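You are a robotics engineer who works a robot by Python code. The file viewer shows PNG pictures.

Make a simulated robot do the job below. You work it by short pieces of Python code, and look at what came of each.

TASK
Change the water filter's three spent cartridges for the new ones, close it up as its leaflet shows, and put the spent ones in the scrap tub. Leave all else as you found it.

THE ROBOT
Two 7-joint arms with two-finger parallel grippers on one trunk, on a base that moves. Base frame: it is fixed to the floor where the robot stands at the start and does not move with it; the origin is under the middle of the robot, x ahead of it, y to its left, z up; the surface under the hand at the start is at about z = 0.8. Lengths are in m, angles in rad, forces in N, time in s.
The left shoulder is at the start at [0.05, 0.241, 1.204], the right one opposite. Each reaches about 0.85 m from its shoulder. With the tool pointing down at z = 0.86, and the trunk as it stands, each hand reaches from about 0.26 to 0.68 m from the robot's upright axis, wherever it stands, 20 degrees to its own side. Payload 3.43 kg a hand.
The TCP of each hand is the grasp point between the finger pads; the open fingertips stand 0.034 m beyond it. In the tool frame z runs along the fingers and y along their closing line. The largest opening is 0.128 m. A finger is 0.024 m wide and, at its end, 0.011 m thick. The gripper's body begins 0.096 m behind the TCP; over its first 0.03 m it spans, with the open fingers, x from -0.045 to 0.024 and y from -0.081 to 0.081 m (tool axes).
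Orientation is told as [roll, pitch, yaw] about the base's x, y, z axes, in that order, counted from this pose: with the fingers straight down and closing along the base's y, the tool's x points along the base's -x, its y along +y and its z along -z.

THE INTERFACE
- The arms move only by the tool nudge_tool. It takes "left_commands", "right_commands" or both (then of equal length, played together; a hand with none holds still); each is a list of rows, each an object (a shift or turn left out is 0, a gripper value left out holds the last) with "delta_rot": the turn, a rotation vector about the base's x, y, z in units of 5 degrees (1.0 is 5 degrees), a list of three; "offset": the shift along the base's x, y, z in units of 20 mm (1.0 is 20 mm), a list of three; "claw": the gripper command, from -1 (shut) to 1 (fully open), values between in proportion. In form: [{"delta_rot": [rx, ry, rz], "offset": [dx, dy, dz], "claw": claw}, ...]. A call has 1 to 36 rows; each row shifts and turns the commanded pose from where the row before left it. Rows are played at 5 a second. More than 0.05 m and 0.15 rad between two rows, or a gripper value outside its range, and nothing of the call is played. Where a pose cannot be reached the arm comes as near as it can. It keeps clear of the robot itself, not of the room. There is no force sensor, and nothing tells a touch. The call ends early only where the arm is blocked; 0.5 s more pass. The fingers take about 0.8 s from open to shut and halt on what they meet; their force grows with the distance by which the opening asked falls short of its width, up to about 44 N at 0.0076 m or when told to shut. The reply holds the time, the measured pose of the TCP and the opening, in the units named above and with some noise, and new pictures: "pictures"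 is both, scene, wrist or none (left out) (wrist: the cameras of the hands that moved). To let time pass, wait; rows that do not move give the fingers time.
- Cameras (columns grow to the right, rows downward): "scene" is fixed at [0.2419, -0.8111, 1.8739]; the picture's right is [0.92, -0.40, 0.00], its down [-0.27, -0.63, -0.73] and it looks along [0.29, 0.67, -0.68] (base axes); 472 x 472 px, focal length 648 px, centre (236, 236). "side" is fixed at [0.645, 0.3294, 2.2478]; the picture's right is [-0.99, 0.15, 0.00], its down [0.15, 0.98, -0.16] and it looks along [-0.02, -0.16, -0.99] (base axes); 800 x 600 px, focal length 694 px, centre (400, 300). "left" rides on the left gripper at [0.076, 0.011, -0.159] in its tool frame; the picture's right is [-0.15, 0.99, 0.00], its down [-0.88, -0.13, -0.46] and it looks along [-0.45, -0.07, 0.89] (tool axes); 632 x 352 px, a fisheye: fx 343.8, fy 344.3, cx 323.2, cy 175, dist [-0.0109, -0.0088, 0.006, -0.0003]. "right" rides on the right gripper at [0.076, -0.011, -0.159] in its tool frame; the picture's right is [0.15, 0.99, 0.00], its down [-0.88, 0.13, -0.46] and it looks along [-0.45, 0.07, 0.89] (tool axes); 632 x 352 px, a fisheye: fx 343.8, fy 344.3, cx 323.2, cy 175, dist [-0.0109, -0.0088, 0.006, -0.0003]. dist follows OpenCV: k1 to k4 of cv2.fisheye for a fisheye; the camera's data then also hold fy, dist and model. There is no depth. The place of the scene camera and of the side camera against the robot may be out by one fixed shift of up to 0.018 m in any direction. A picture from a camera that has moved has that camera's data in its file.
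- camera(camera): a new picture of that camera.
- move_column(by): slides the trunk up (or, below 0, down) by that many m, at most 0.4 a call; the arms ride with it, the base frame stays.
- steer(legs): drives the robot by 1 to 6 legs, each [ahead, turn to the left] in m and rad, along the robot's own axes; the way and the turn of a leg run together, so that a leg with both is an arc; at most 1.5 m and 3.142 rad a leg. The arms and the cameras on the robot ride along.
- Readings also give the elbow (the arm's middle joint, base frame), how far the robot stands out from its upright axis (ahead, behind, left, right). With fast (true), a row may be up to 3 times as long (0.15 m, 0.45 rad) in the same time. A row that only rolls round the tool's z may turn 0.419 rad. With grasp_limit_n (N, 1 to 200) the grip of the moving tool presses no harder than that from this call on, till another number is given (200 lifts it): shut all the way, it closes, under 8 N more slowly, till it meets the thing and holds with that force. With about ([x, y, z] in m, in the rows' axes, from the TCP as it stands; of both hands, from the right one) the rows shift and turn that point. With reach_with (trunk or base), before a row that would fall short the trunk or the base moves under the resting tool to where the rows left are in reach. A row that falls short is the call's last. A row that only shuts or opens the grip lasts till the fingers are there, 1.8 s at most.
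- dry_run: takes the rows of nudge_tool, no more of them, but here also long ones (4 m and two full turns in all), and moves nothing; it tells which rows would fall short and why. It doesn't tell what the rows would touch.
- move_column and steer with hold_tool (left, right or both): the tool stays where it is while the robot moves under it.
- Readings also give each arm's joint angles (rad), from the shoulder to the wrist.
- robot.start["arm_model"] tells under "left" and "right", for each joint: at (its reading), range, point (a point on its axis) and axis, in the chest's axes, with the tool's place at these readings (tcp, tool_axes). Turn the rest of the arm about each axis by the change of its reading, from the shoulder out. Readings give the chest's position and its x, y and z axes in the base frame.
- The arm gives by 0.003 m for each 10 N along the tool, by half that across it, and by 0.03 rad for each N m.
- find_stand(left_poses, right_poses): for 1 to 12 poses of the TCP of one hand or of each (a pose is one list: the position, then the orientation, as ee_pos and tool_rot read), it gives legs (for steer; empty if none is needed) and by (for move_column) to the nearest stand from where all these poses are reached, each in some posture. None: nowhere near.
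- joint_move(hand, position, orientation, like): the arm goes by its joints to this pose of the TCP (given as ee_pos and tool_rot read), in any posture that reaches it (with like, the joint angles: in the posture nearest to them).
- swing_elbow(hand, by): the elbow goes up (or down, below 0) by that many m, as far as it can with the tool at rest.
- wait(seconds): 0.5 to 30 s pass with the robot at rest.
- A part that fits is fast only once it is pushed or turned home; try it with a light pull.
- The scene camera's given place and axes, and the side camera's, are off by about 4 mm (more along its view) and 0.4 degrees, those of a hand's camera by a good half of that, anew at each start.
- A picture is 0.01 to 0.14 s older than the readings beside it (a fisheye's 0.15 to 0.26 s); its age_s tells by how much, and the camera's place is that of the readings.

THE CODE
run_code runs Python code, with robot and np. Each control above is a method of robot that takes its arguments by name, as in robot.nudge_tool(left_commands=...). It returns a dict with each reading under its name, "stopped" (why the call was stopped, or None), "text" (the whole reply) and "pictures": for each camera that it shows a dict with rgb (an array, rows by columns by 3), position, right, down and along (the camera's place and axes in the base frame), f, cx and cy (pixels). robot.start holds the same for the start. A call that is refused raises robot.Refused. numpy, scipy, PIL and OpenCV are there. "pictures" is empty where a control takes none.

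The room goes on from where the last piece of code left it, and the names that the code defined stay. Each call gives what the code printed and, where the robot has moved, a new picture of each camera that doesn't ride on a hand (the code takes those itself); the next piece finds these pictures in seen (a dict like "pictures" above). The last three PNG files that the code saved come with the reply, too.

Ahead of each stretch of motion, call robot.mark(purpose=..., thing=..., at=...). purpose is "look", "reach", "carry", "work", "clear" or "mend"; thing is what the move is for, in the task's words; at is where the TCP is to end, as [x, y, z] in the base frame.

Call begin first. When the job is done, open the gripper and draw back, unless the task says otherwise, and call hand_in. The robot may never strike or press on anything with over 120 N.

Request:
begin()

```text
The code runs in /workdir/runs/start0.
time_s: 0.0
left_ee_pos: [0.4264, 0.1102, 1.1881]
left_tool_rot: [-0.001, 0.0, -0.001]
left_opening: 0.128
left_joint angles: [2.014, 0.483, -1.45, 1.592, -1.155, 1.873, -1.946]
left_elbow: [0.3046, 0.3673, 1.3274]
right_ee_pos: [0.3988, -0.1862, 1.139]
right_tool_rot: [0.001, -0.001, -0.001]
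right_opening: 0.1278
right_joint angles: [1.932, 0.777, -1.454, 1.878, 1.941, -1.836, 1.169]
right_elbow: [0.2697, -0.4454, 1.2917]
trunk travel left (down, up): [-0.375, 0.026]
robot x, y, heading: [-0.0001, -0.0002, -0.004]
stands out: [0.471, 0.28, 0.431, 0.507]
chest position: [-0.0009, 0.0003, 1.2046]
chest axes: [[1.0, 0.0, 0.0], [0.0, 1.0, 0.0], [0.0, 0.0, 1.0]]
at 0 s; pictures: scene, side
```

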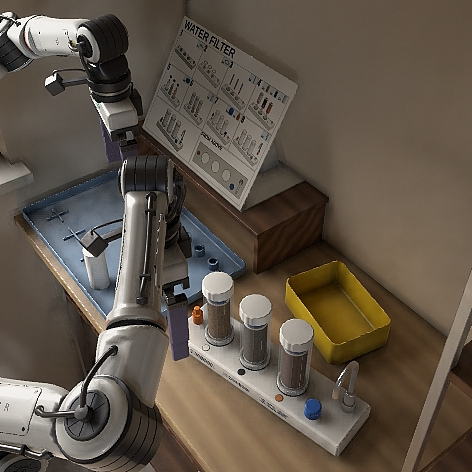

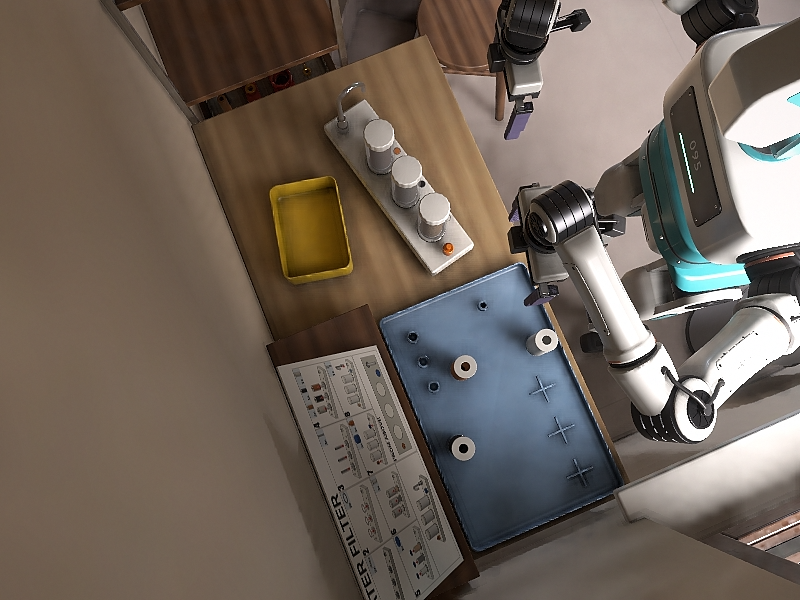

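```python
from PIL import Image
import cv2, json
print(robot.start.keys())
print({k:v for k,v in robot.start.items() if k not in('pictures','text')})
P={}
for c in ['scene','side','left','right']:
    r=robot.camera(camera=c)
    P[c]=r['pictures'][c]
    print(c,{k:v for k,v in P[c].items() if k!='rgb'})
def sv(a,name,box=None,s=1):
    im=Image.fromarray(np.asarray(a).astype(np.uint8))
    if box: im=im.crop(box)
    if s!=1: im=im.resize((int(im.width*s),int(im.height*s)),Image.LANCZOS)
    im.save(name)
sv(P['scene']['rgb'],'a.png',(130,0,320,220),5)
sv(P['left']['rgb'],'l.png',None,2)
sv(P['right']['rgb'],'r.png',None,2)
```

```text
dict_keys(['stopped', 'text', 'time_s', 'left_ee_pos', 'left_tool_rot', 'left_opening', 'left_joint angles', 'left_elbow', 'right_ee_pos', 'right_tool_rot', 'right_opening', 'right_joint angles', 'right_elbow', 'trunk travel left (down, up)', 'robot x, y, heading', 'stands out', 'chest position', 'chest axes', 'pictures', 'arm_model'])
{'stopped': None, 'time_s': 0.0, 'left_ee_pos': [0.4264, 0.1102, 1.1881], 'left_tool_rot': [-0.001, 0.0, -0.001], 'left_opening': 0.128, 'left_joint angles': [2.014, 0.483, -1.45, 1.592, -1.155, 1.873, -1.946], 'left_elbow': [0.3046, 0.3673, 1.3274], 'right_ee_pos': [0.3988, -0.1862, 1.139], 'right_tool_rot': [0.001, -0.001, -0.001], 'right_opening': 0.1278, 'right_joint angles': [1.932, 0.777, -1.454, 1.878, 1.941, -1.836, 1.169], 'right_elbow': [0.2697, -0.4454, 1.2917], 'trunk travel left (down, up)': [-0.375, 0.026], 'robot x, y, heading': [-0.0001, -0.0002, -0.004], 'stands out': [0.471, 0.28, 0.431, 0.507], 'chest position': [-0.0009, 0.0003, 1.2046], 'chest axes': [[1.0, 0.0, 0.0], [0.0, 1.0, 0.0], [0.0, 0.0, 1.0]], 'arm_model': {'left': {'at': [2.01341, 0.48381, -1.45107, 1.59174, -1.15628, 1.87239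, -1.94552], 'range': [[-1.15192, 2.96706], [-0.40143, 2.56563], [-2.56563, 2.56563], [0.03491, 2.51327], [-2.86234, 2.86234], [-2.00713, 2.00713], [-3.00197, 3.00197]], 'point': [[0.05, 0.1767, 0.0], [0.05, 0.2411, 0.0], [0.1244, 0.2844, 0.0353], [0.3053, 0.3678, 0.1236], [0.355, 0.2914, 0.1599], [0.4263, 0.1102, 0.2207], [0.4263, 0.1102, 0.1657]], 'axis': [[0.0, -1.0, 0.0], [-0.4283, 0.0, 0.9036], [-0.7999, -0.4652, -0.3791], [0.4754, -0.1057, -0.8734], [-0.3494, 0.8884, -0.2977], [0.9305, 0.3663, 0.001], [-0.0012, 0.0003, 1.0]], 'slides': [False, False, False, False, False, False, False], 'tcp': [0.4266, 0.1101, -0.0153], 'tool_axes': [[-1.0, -0.0002, -0.0012], [-0.0002, 1.0, -0.0003], [0.0012, -0.0003, -1.0]]}, 'right': {'at': [1.9319, 0.77667, -1.45334, 1.87867, 1.94046, -1.83556, 1.1692], 'range': [[-1.15192, 2.96706], [-0.40143, 2.56563], [-2.56563, 2.56563], [0.03491, 2.51327], [-2.86234, 2.86234], [-2.00713, 2.00713], [-3.00197, 3.00197]], 'point': [[0.05, -0.1768, 0.0], [0.05, -0.2412, 0.0], [0.112, -0.3063, 0.0234], [0.269, -0.4443, 0.0852], [0.3218, -0.3682, 0.1174], [0.3991, -0.1871, 0.171], [0.3991, -0.1871, 0.116]], 'axis': [[0.0, -1.0, 0.0], [0.3533, 0.0, -0.9355], [0.6672, -0.701, 0.252], [-0.4278, -0.0836, 0.9], [0.379, 0.8874, 0.2626], [0.9197, -0.3926, -0.0007], [-0.0003, 0.0011, -1.0]], 'slides': [False, False, False, False, False, False, False], 'tcp': [0.3991, -0.1869, -0.065], 'tool_axes': [[-1.0, 0.0019, 0.0003], [0.0019, 1.0, 0.0011], [-0.0003, 0.0011, -1.0]]}}}
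scene {'position': array([ 0.2419, -0.8111,  1.8739]), 'right': array([ 0.9183, -0.3959,  0.    ]), 'down': array([-0.2696, -0.6254, -0.7323]), 'along': array([ 0.2899,  0.6724, -0.681 ]), 'f': 648.4, 'cx': 236.0, 'cy': 236.0, 'age_s': 0.117}
side {'position': array([0.645 , 0.3294, 2.2478]), 'right': array([-0.9889,  0.1485,  0.    ]), 'down': array([ 0.1465,  0.9761, -0.1607]), 'along': array([-0.0239, -0.1589, -0.987 ]), 'f': 694.1, 'cx': 400.0, 'cy': 300.0, 'age_s': 0.123}
left {'position': array([0.3505, 0.1227, 1.3478]), 'right': array([ 1.462e-01,  9.893e-01, -3.000e-04]), 'down': array([ 0.8797, -0.1298,  0.4575]), 'along': array([ 0.4525, -0.0672, -0.8892]), 'f': 343.8, 'cx': 323.2, 'cy': 175.0, 'fy': 344.3, 'dist': array([-0.0109, -0.0088,  0.006 , -0.0003]), 'model': 'fisheye', 'age_s': 0.172}
right {'position': array([ 0.3238, -0.1988,  1.2989]), 'right': array([-0.1457,  0.9893,  0.0011]), 'down': array([0.8812, 0.1292, 0.4548]), 'along': array([ 0.4497,  0.0672, -0.8906]), 'f': 343.8, 'cx': 323.2, 'cy': 175.0, 'fy': 344.3, 'dist': array([-0.0109, -0.0088,  0.006 , -0.0003]), 'model': 'fisheye', 'age_s': 0.158}
at 0 s; pictures: a.png, l.png, r.png
```

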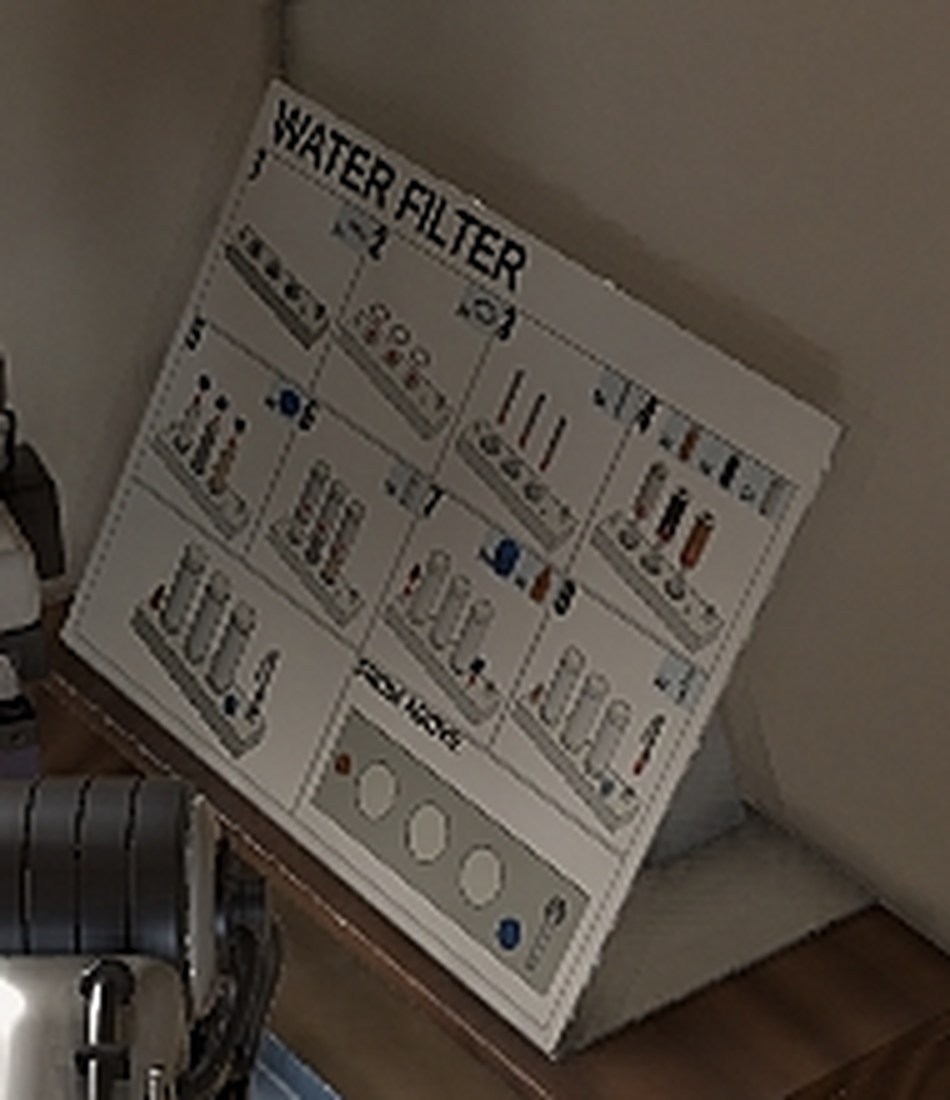

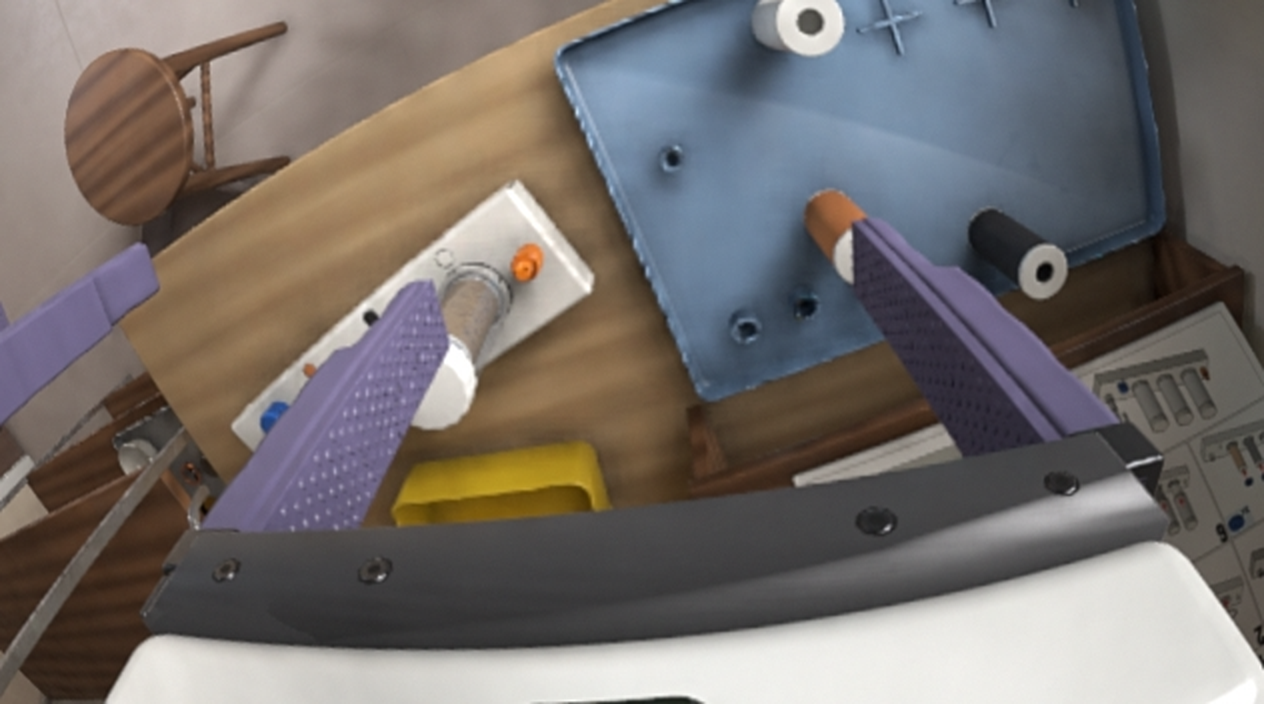

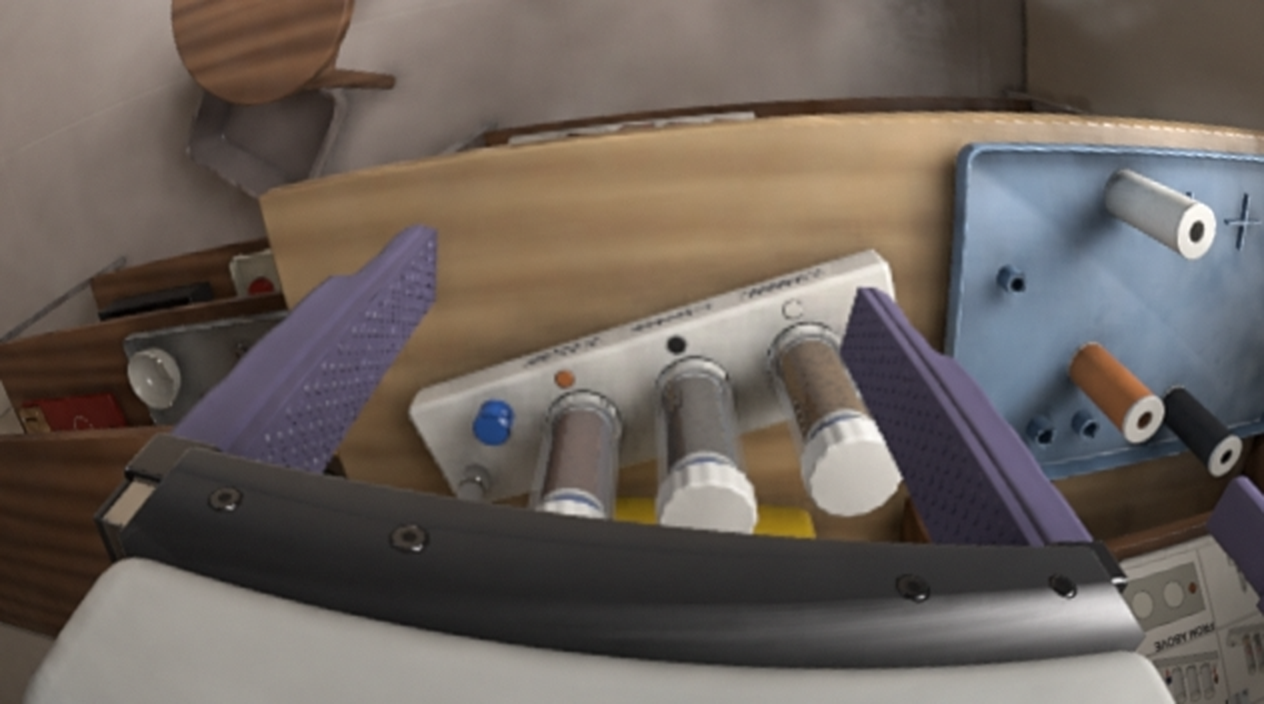

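```python
def avg(c,n=8):
    ims=[]
    for i in range(n):
        p=robot.camera(camera=c)['pictures'][c]
        ims.append(p['rgb'].astype(float))
    p=dict(p); p['rgb']=np.mean(ims,0)
    return p
for c in ['scene','side','left','right']:
    P[c]=avg(c)
P0=dict(P)
def gam(a,g=0.7): return 255*(np.clip(a,0,255)/255)**g
# rectify leaflet
def rect(img,src,w,h):
    M=cv2.getPerspectiveTransform(np.float32(src),np.float32([[0,0],[w,0],[w,h],[0,h]]))
    return cv2.warpPerspective(img.astype(np.float32),M,(w,h),flags=cv2.INTER_CUBIC)
a=rect(P['scene']['rgb'],[[130+275/5,80/5],[130+845/5,425/5],[130+553/5,1057/5],[130+62/5,635/5]],1300,1150)
sv(np.clip(a*1.8,0,255),'a.png')
im=Image.fromarray(np.clip(P['side']['rgb']*1.7,0,255).astype(np.uint8)).crop((260,330,480,600)).resize((1100,1350),Image.LANCZOS).rotate(-112,expand=True,resample=Image.BICUBIC)
im.save('b.png')
sv(gam(P['scene']['rgb']),'c.png',(170,240,400,470),5)
```

```text
at 0 s; pictures: a.png, b.png, c.png
```

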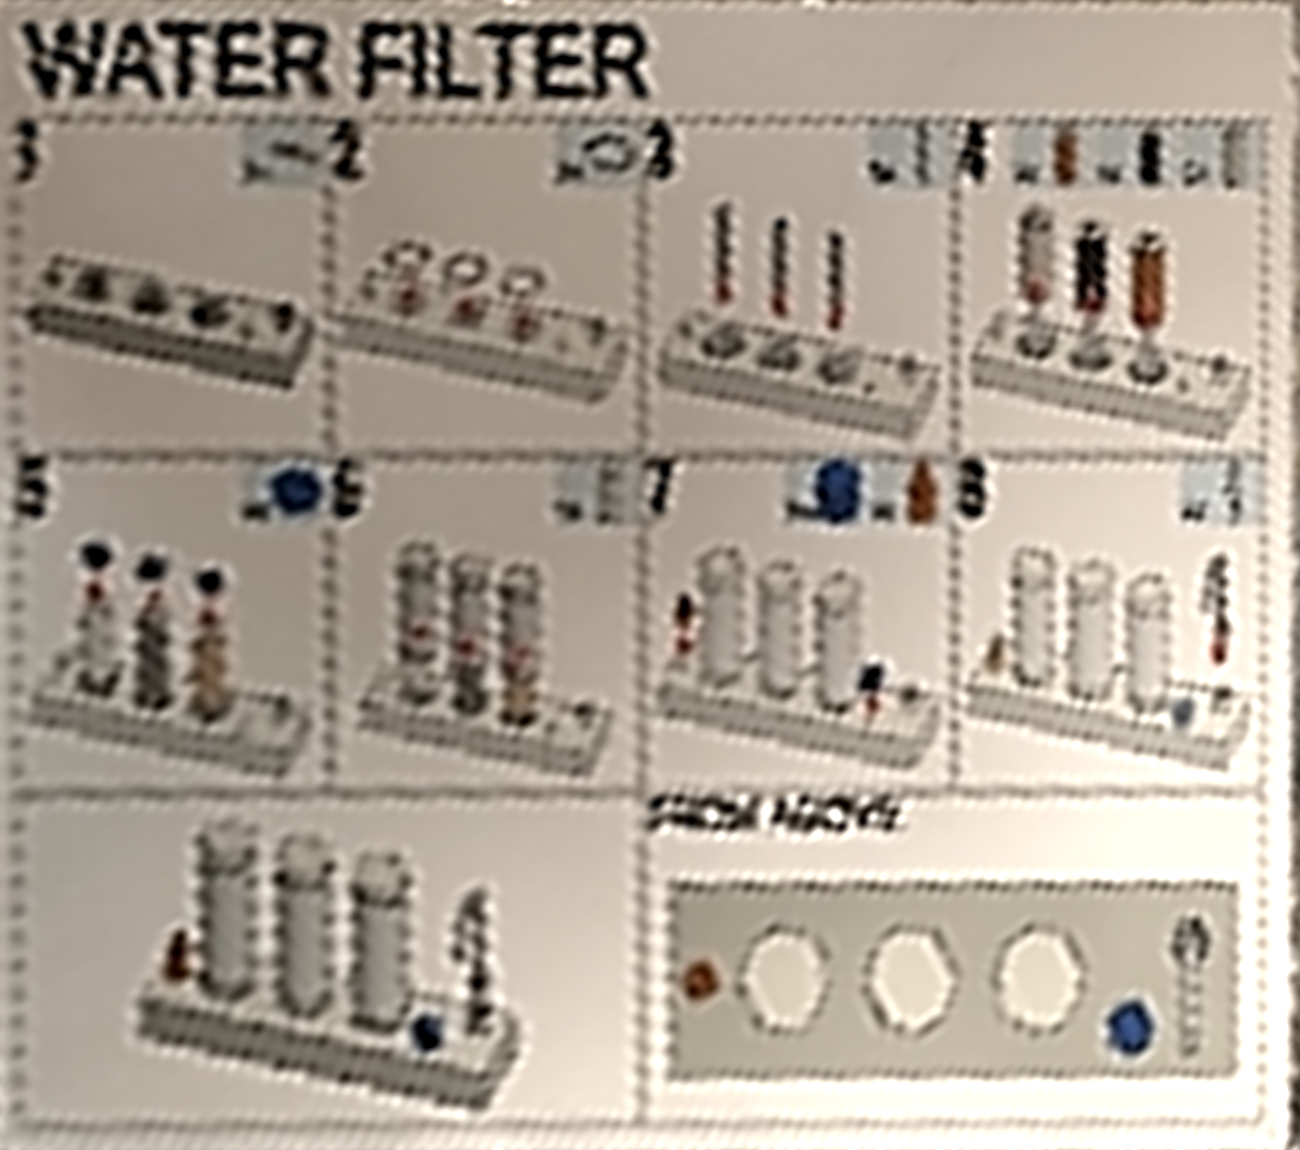

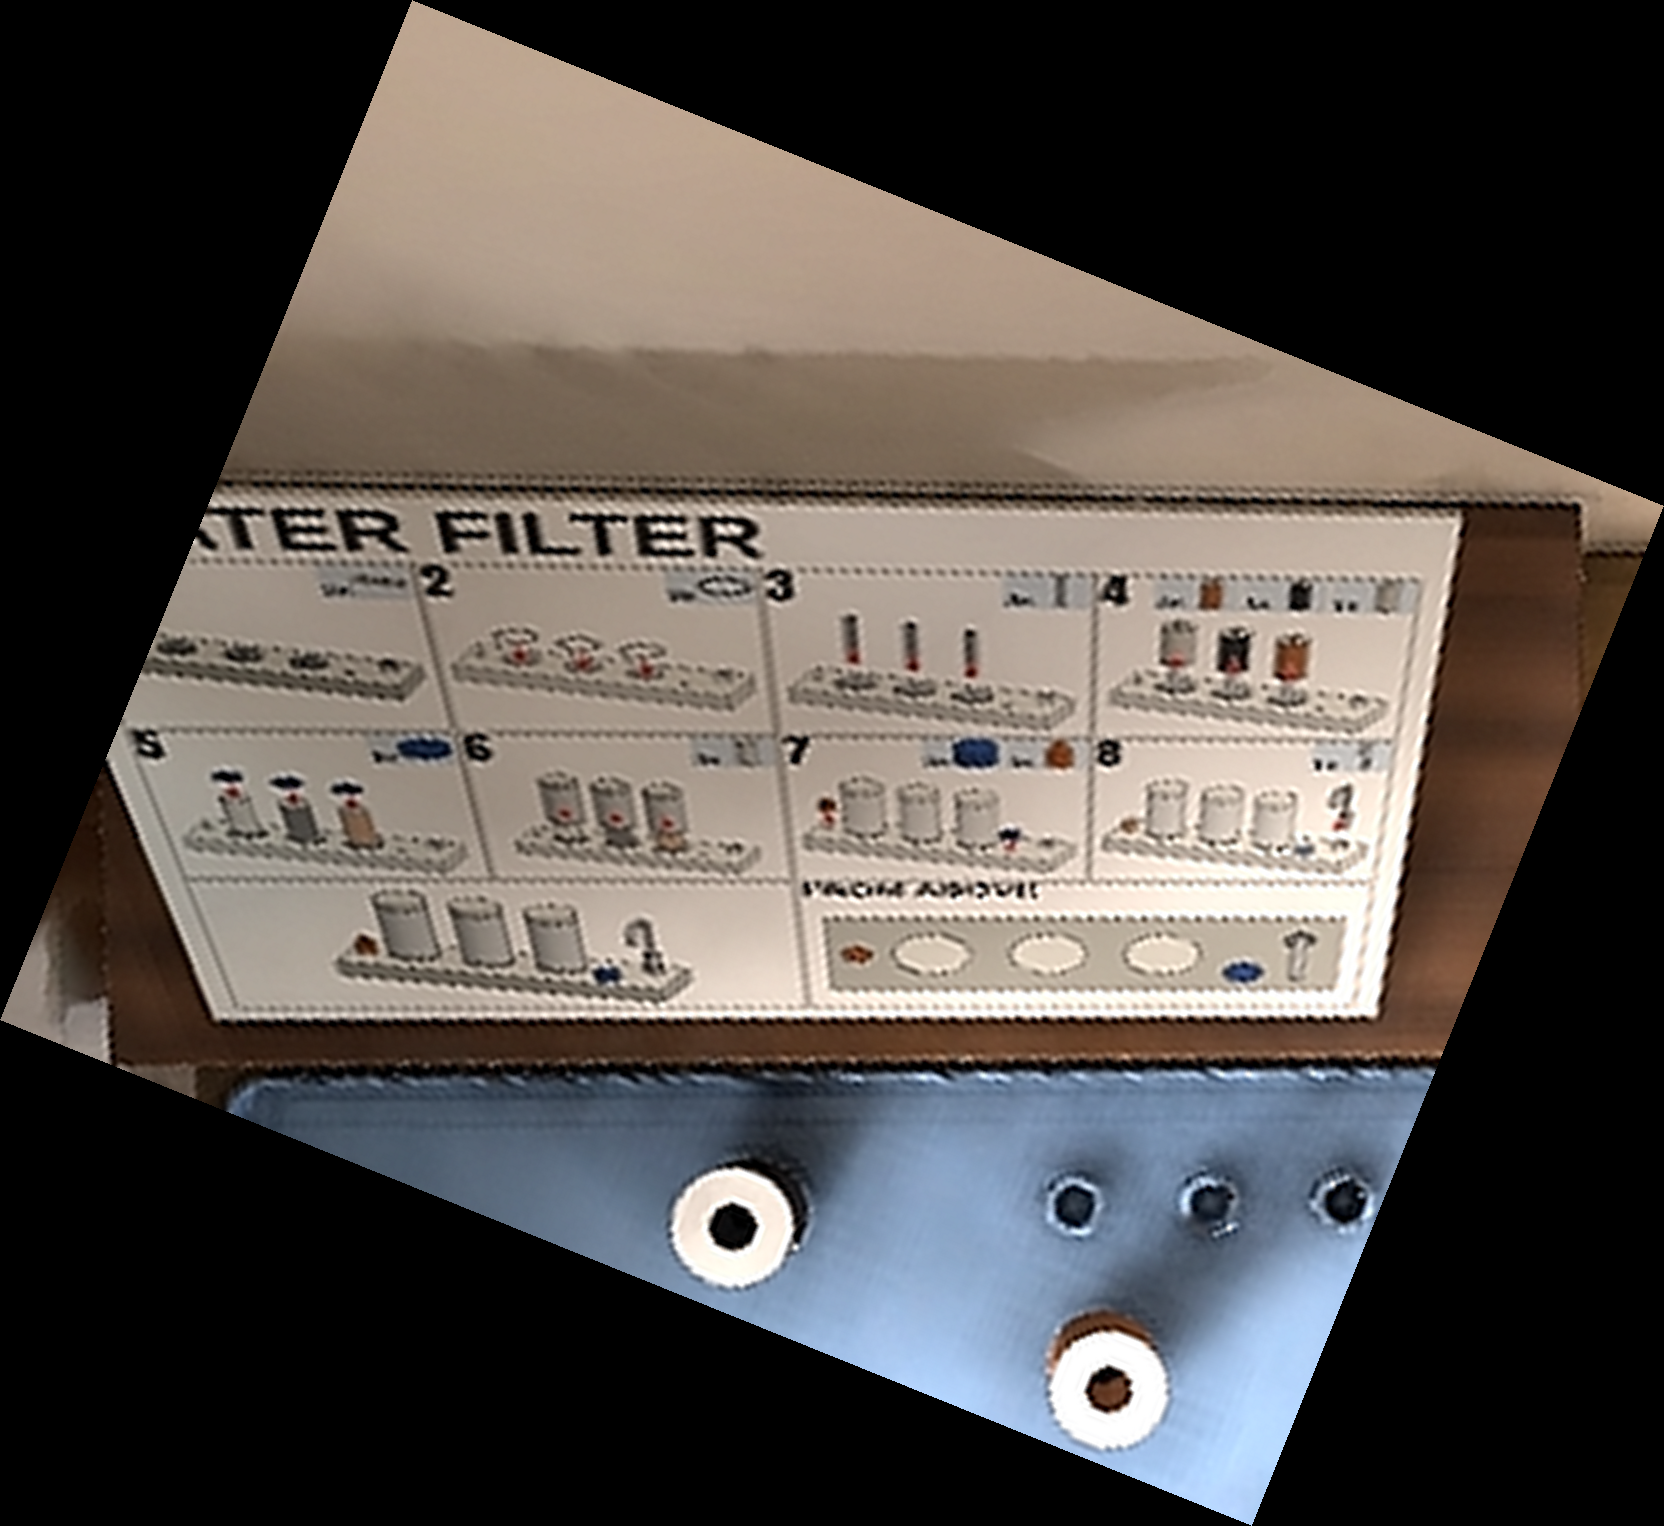

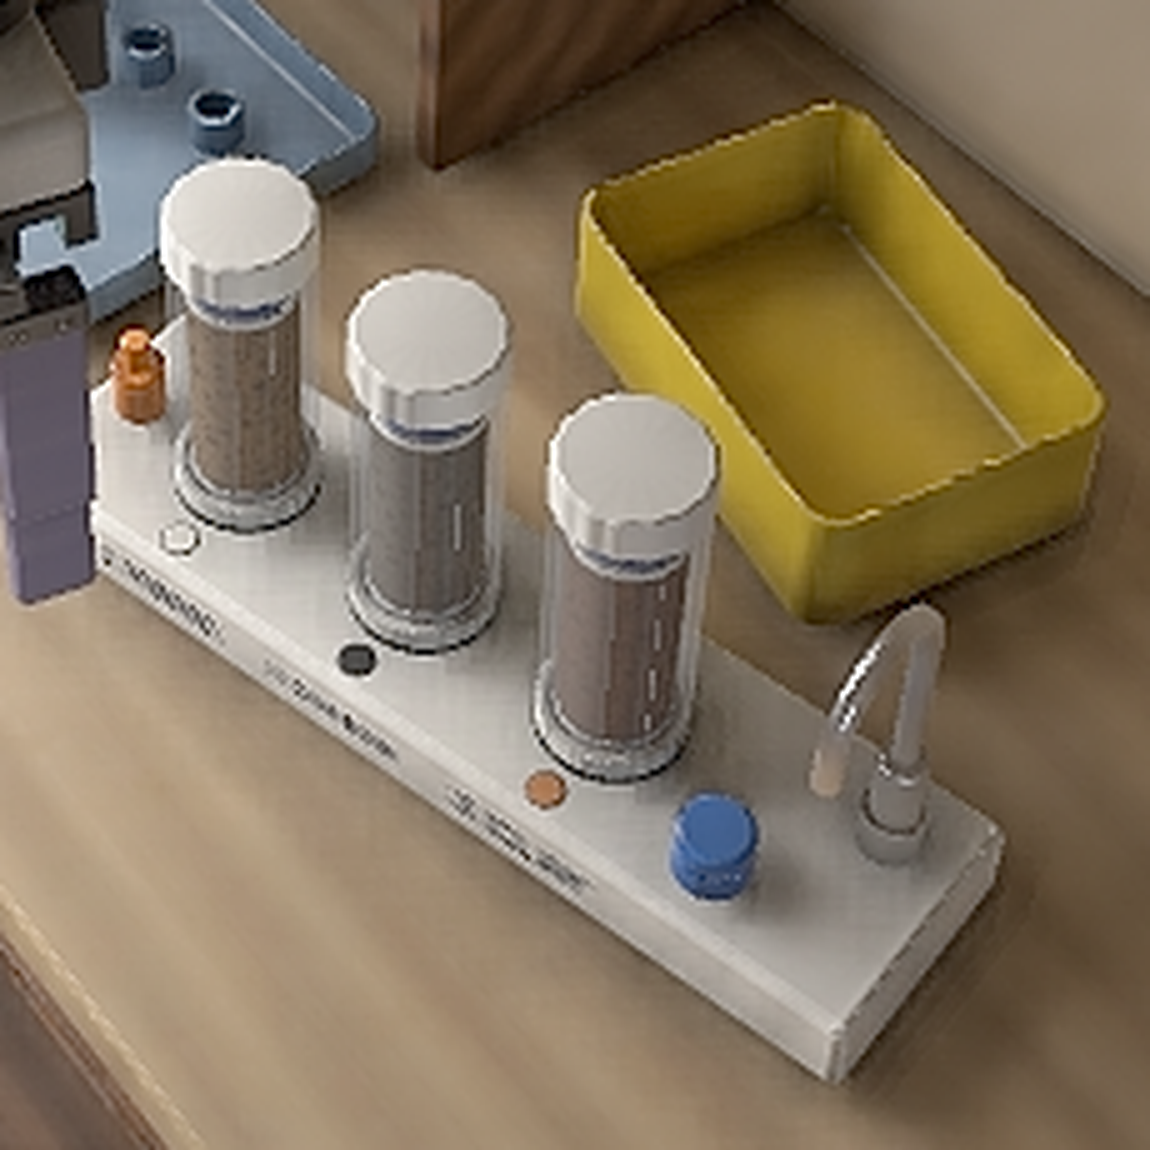

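```python
from scipy.spatial.transform import Rotation as Rot
from scipy.optimize import least_squares
from PIL import ImageDraw
def proj(p,X):
    X=np.atleast_2d(np.asarray(X,float))-p['position']
    x=X@p['right'];y=X@p['down'];z=X@p['along']
    if p.get('model')=='fisheye':
        r=np.hypot(x,y);th=np.arctan2(r,z);k=p['dist']
        td=th*(1+k[0]*th**2+k[1]*th**4+k[2]*th**6+k[3]*th**8)
        s=td/np.maximum(r,1e-12)
        return np.c_[p['cx']+p['f']*x*s,p['cy']+p['fy']*y*s]
    return np.c_[p['cx']+p['f']*x/z,p['cy']+p['f']*y/z]
def ray(p,u,v):
    if p.get('model')=='fisheye':
        x=(u-p['cx'])/p['f'];y=(v-p['cy'])/p['fy'];td=np.hypot(x,y);th=td;k=p['dist']
        for i in range(20): th=td/(1+k[0]*th**2+k[1]*th**4+k[2]*th**6+k[3]*th**8)
        s=np.sin(th)/max(td,1e-12);d=x*s*p['right']+y*s*p['down']+np.cos(th)*p['along']
    else:
        d=(u-p['cx'])/p['f']*p['right']+(v-p['cy'])/p['f']*p['down']+p['along']
    return d/np.linalg.norm(d)
def onz(p,u,v,z):
    d=ray(p,u,v);return p['position']+d*(z-p['position'][2])/d[2]
def tri(obs):
    A=np.zeros((3,3));b=np.zeros(3)
    for p,u,v in obs:
        d=ray(p,u,v);M=np.eye(3)-np.outer(d,d);A+=M;b+=M@p['position']
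    X=np.linalg.solve(A,b)
    return X,[np.round(proj(p,X)[0]-[u,v],1) for p,u,v in obs]
def crop(p,name,box,s,g=0.75,step=10,pts=None,polys=None):
    # pixel coordinates: centre of pixel i is at i+0.5 (continuous)
    a=gam(p['rgb'].astype(float),g)
    im=Image.fromarray(a.astype(np.uint8)).crop(box).resize((int((box[2]-box[0])*s),int((box[3]-box[1])*s)),Image.BICUBIC)
    d=ImageDraw.Draw(im)
    for u in range((box[0]//step+1)*step,box[2],step):
        x=(u-box[0])*s;d.line([x,0,x,8],fill=(255,255,0));
        if u%(2*step)==0:d.text((x+2,8),str(u),fill=(255,255,0))
    for v in range((box[1]//step+1)*step,box[3],step):
        y=(v-box[1])*s;d.line([0,y,8,y],fill=(255,255,0))
        if v%(2*step)==0:d.text((10,y-5),str(v),fill=(255,255,0))
    if pts is not None:
        for u,v in proj(p,pts):
            x=(u-box[0])*s;y=(v-box[1])*s;d.line([x-5,y,x+5,y],fill=(255,0,0));d.line([x,y-5,x,y+5],fill=(255,0,0))
    if polys is not None:
        for pl in polys:
            uv=(proj(p,pl)-box[:2])*s
            d.line([tuple(q) for q in uv],fill=(0,255,0))
    if name: im.save(name)
    return im
def circ(c,r,n=40):
    t=np.linspace(0,2*np.pi,n);return np.c_[c[0]+r*np.cos(t),c[1]+r*np.sin(t),np.full(n,c[2])]
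np.set_printoptions(precision=4,suppress=True)
crop(P['side'],'a.png',(310,70,490,290),6)
crop(P['side'],'b.png',(370,250,630,520),5)
crop(P['right'],'c.png',(190,110,470,280),5)
```

```text
at 0 s; pictures: a.png, b.png, c.png
```

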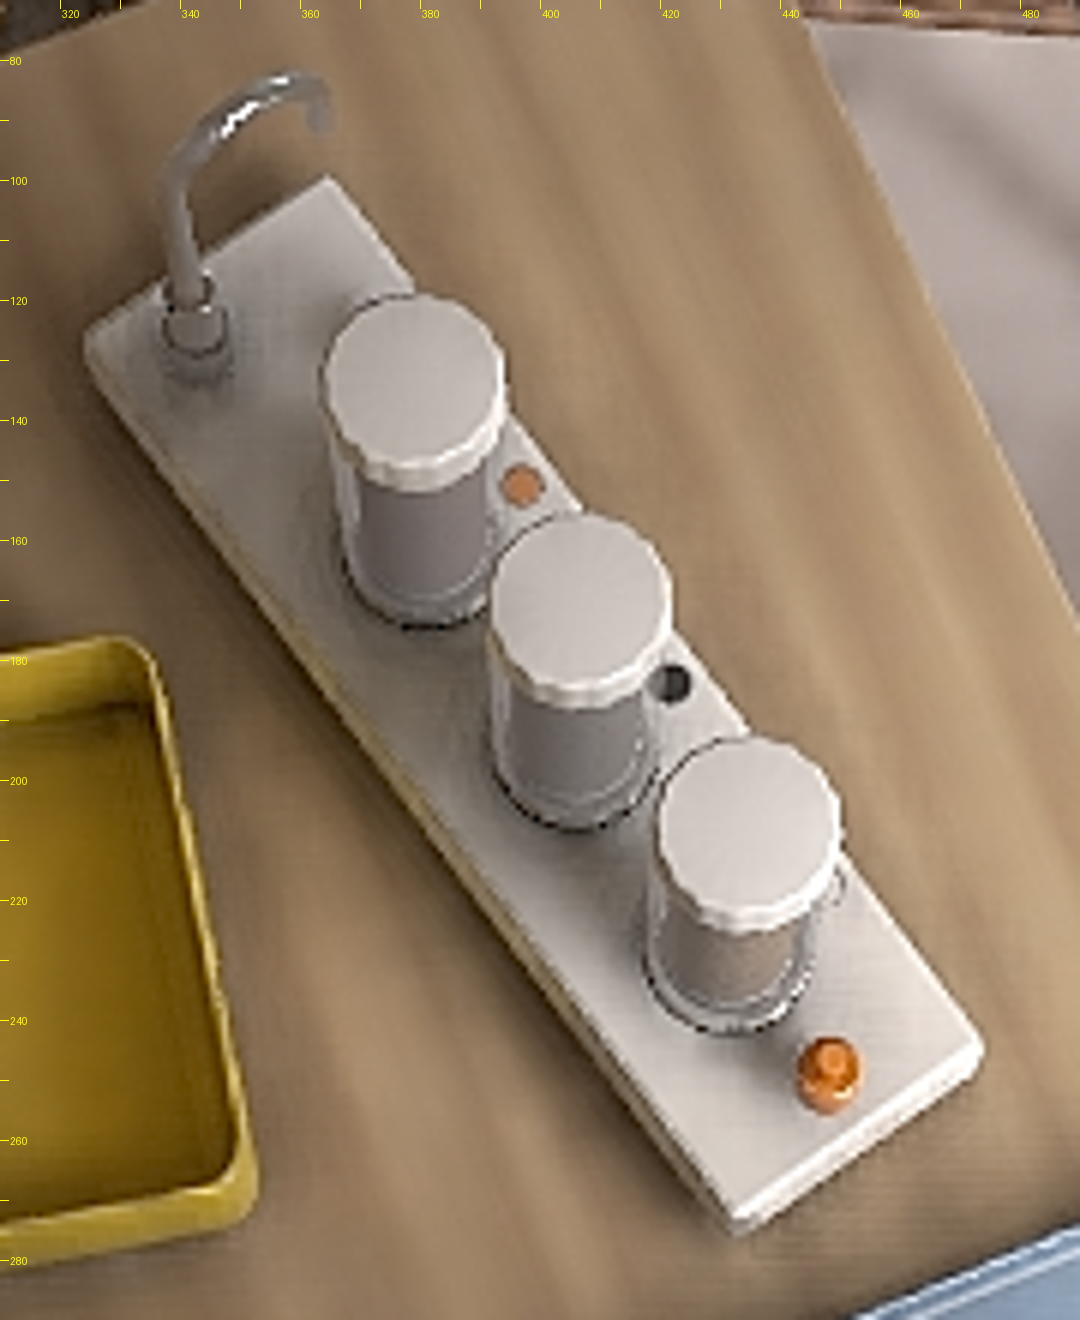

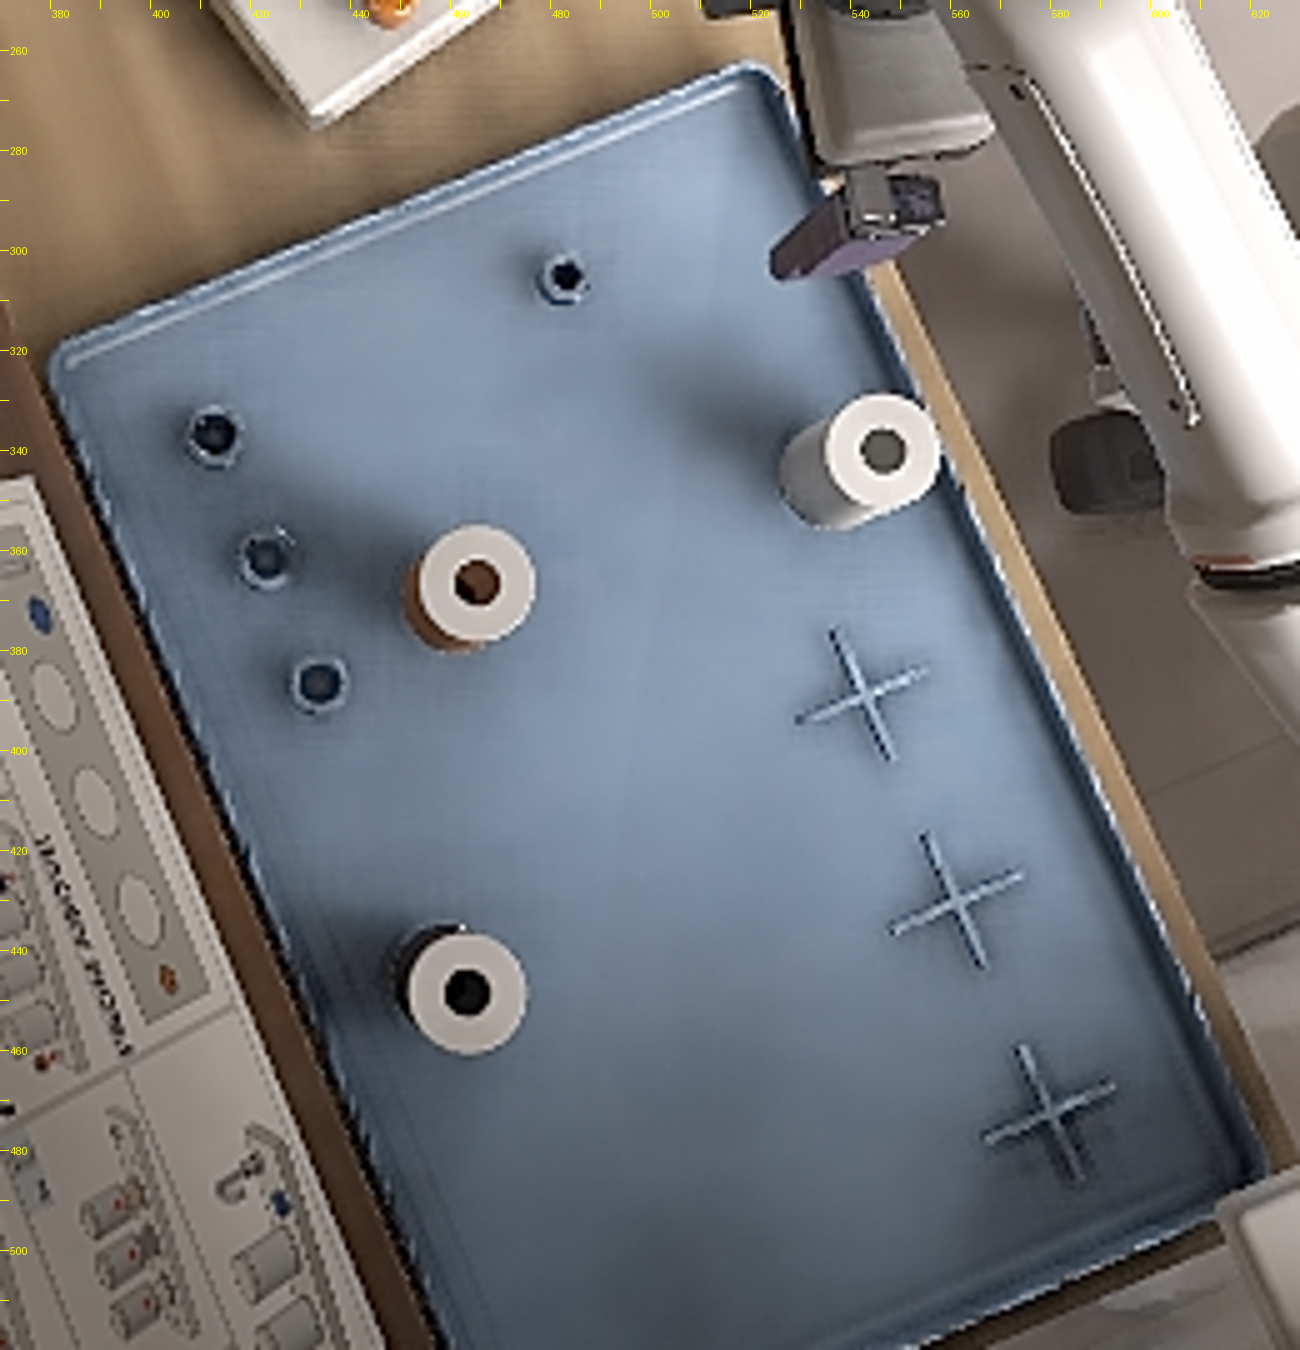

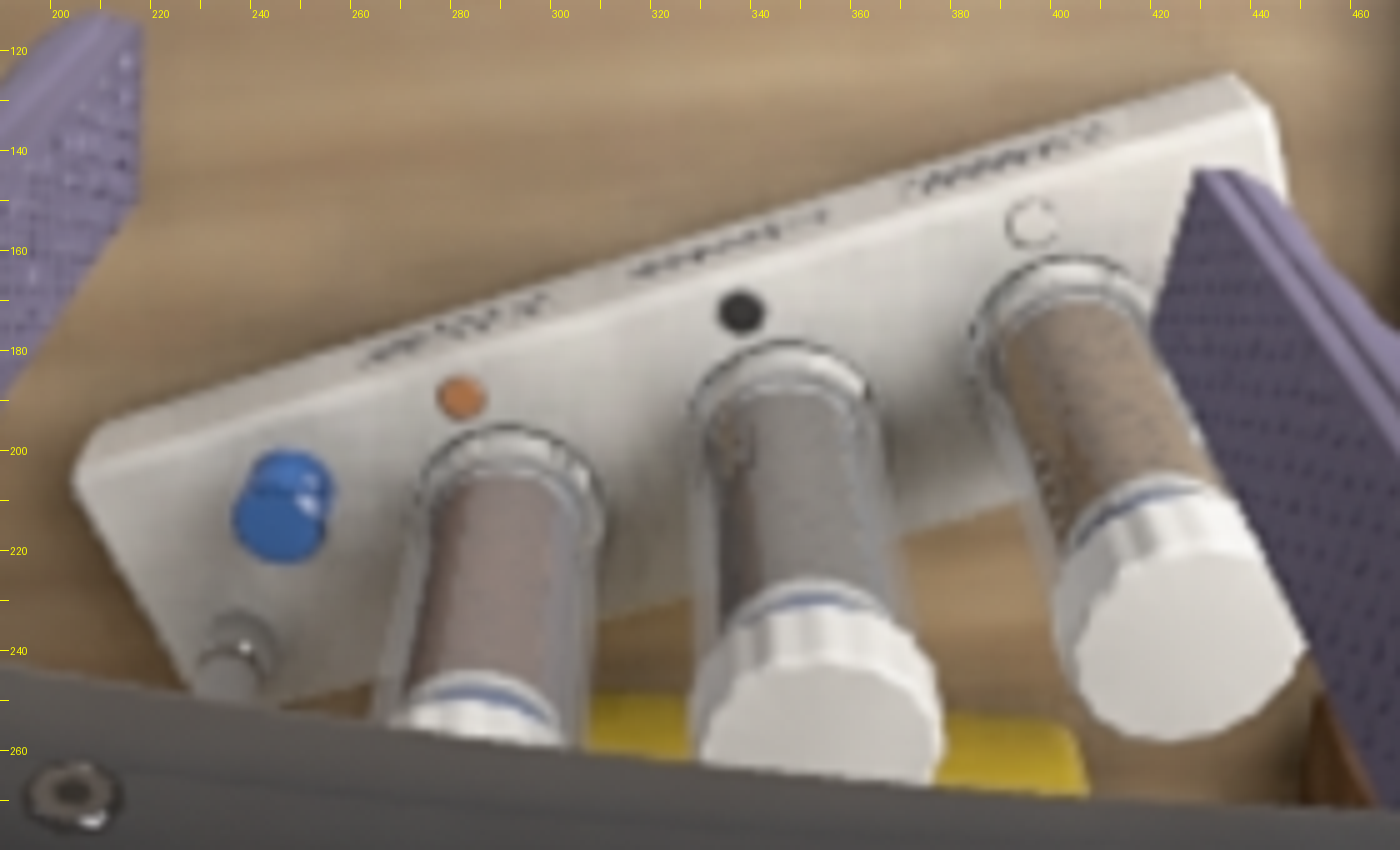

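```python
crop(P['left'],'a.png',(320,0,580,190),5)
crop(P['right'],'b.png',(470,60,632,250),6)
crop(P['left'],'c.png',(110,80,310,260),6)
```

```text
at 0 s; pictures: a.png, b.png, c.png
```

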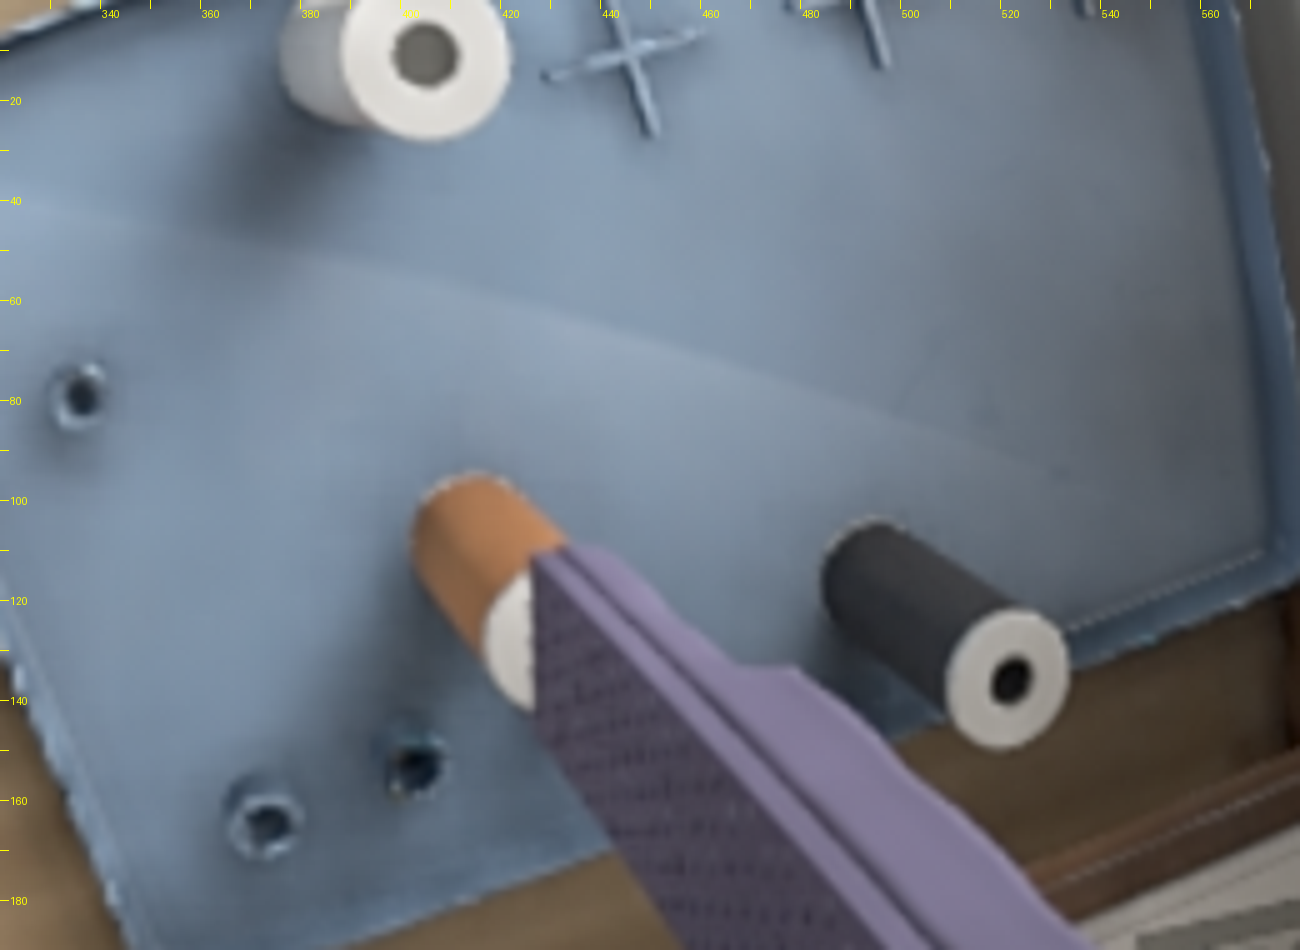

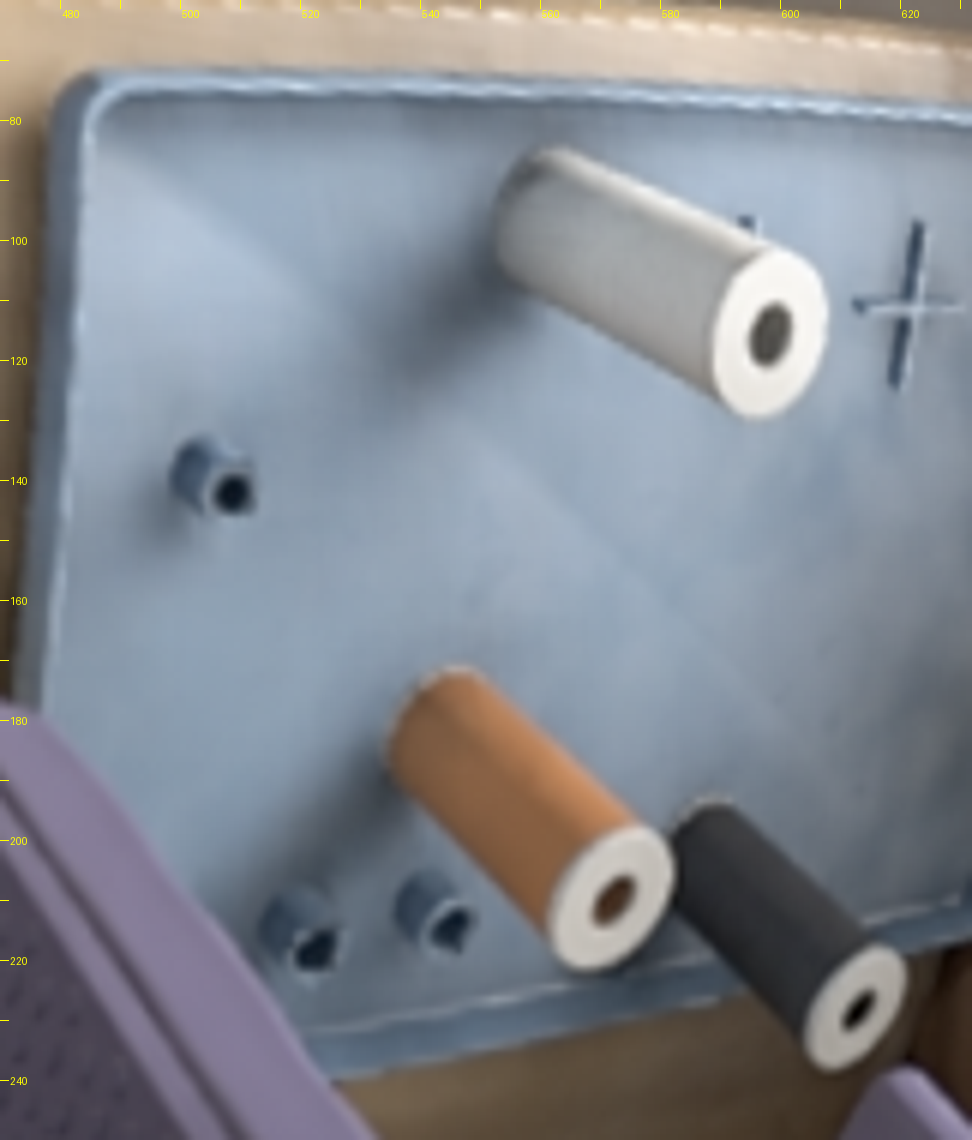

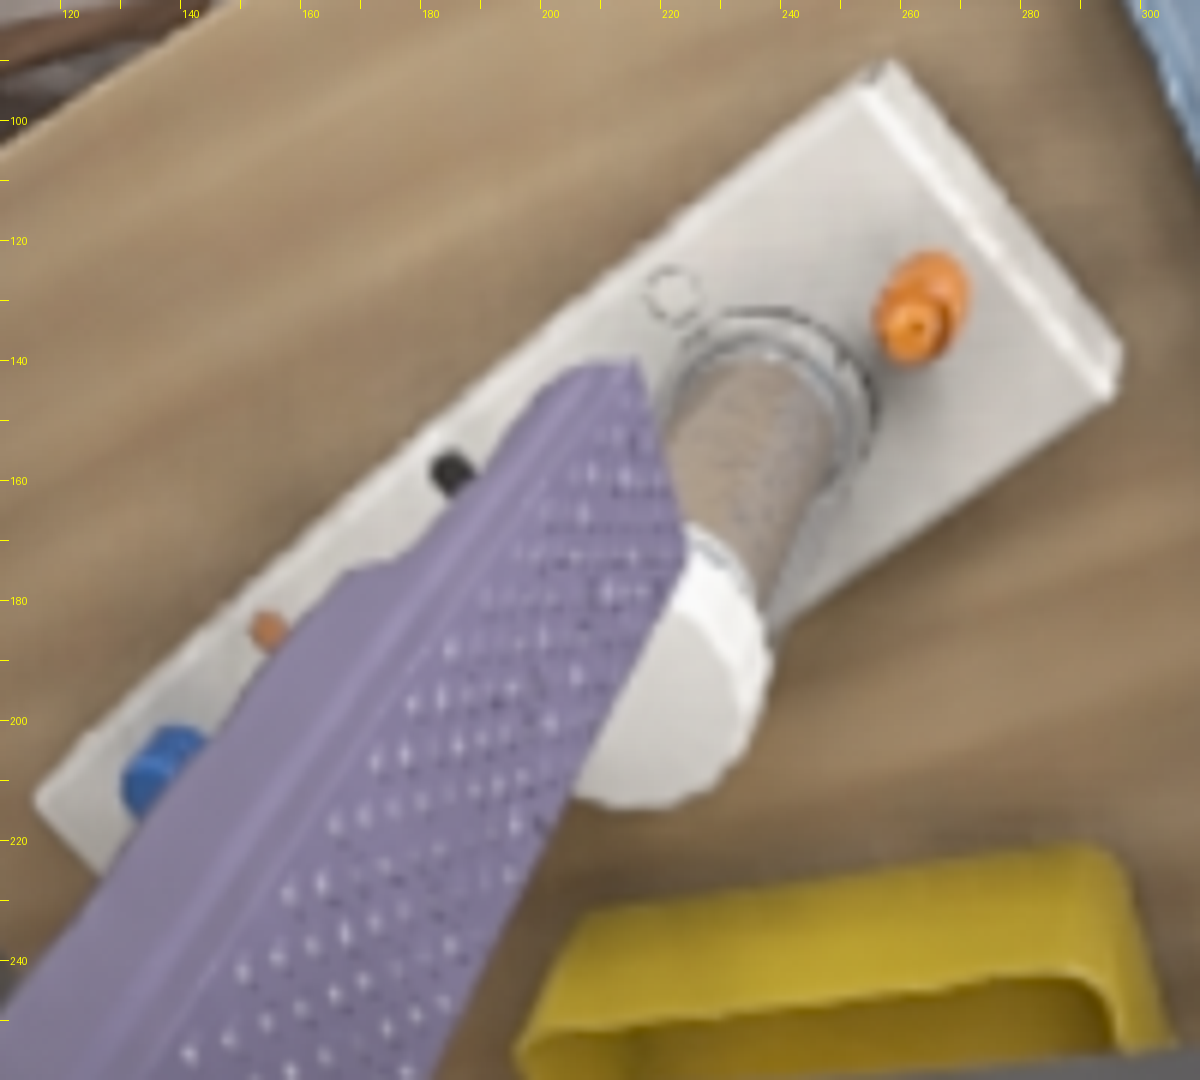

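```python
crop(P['scene'],'a.png',(10,160,250,330),5)
crop(P['scene'],'b.png',(180,262,330,412),8)
```

```text
at 0 s; pictures: a.png, b.png
```

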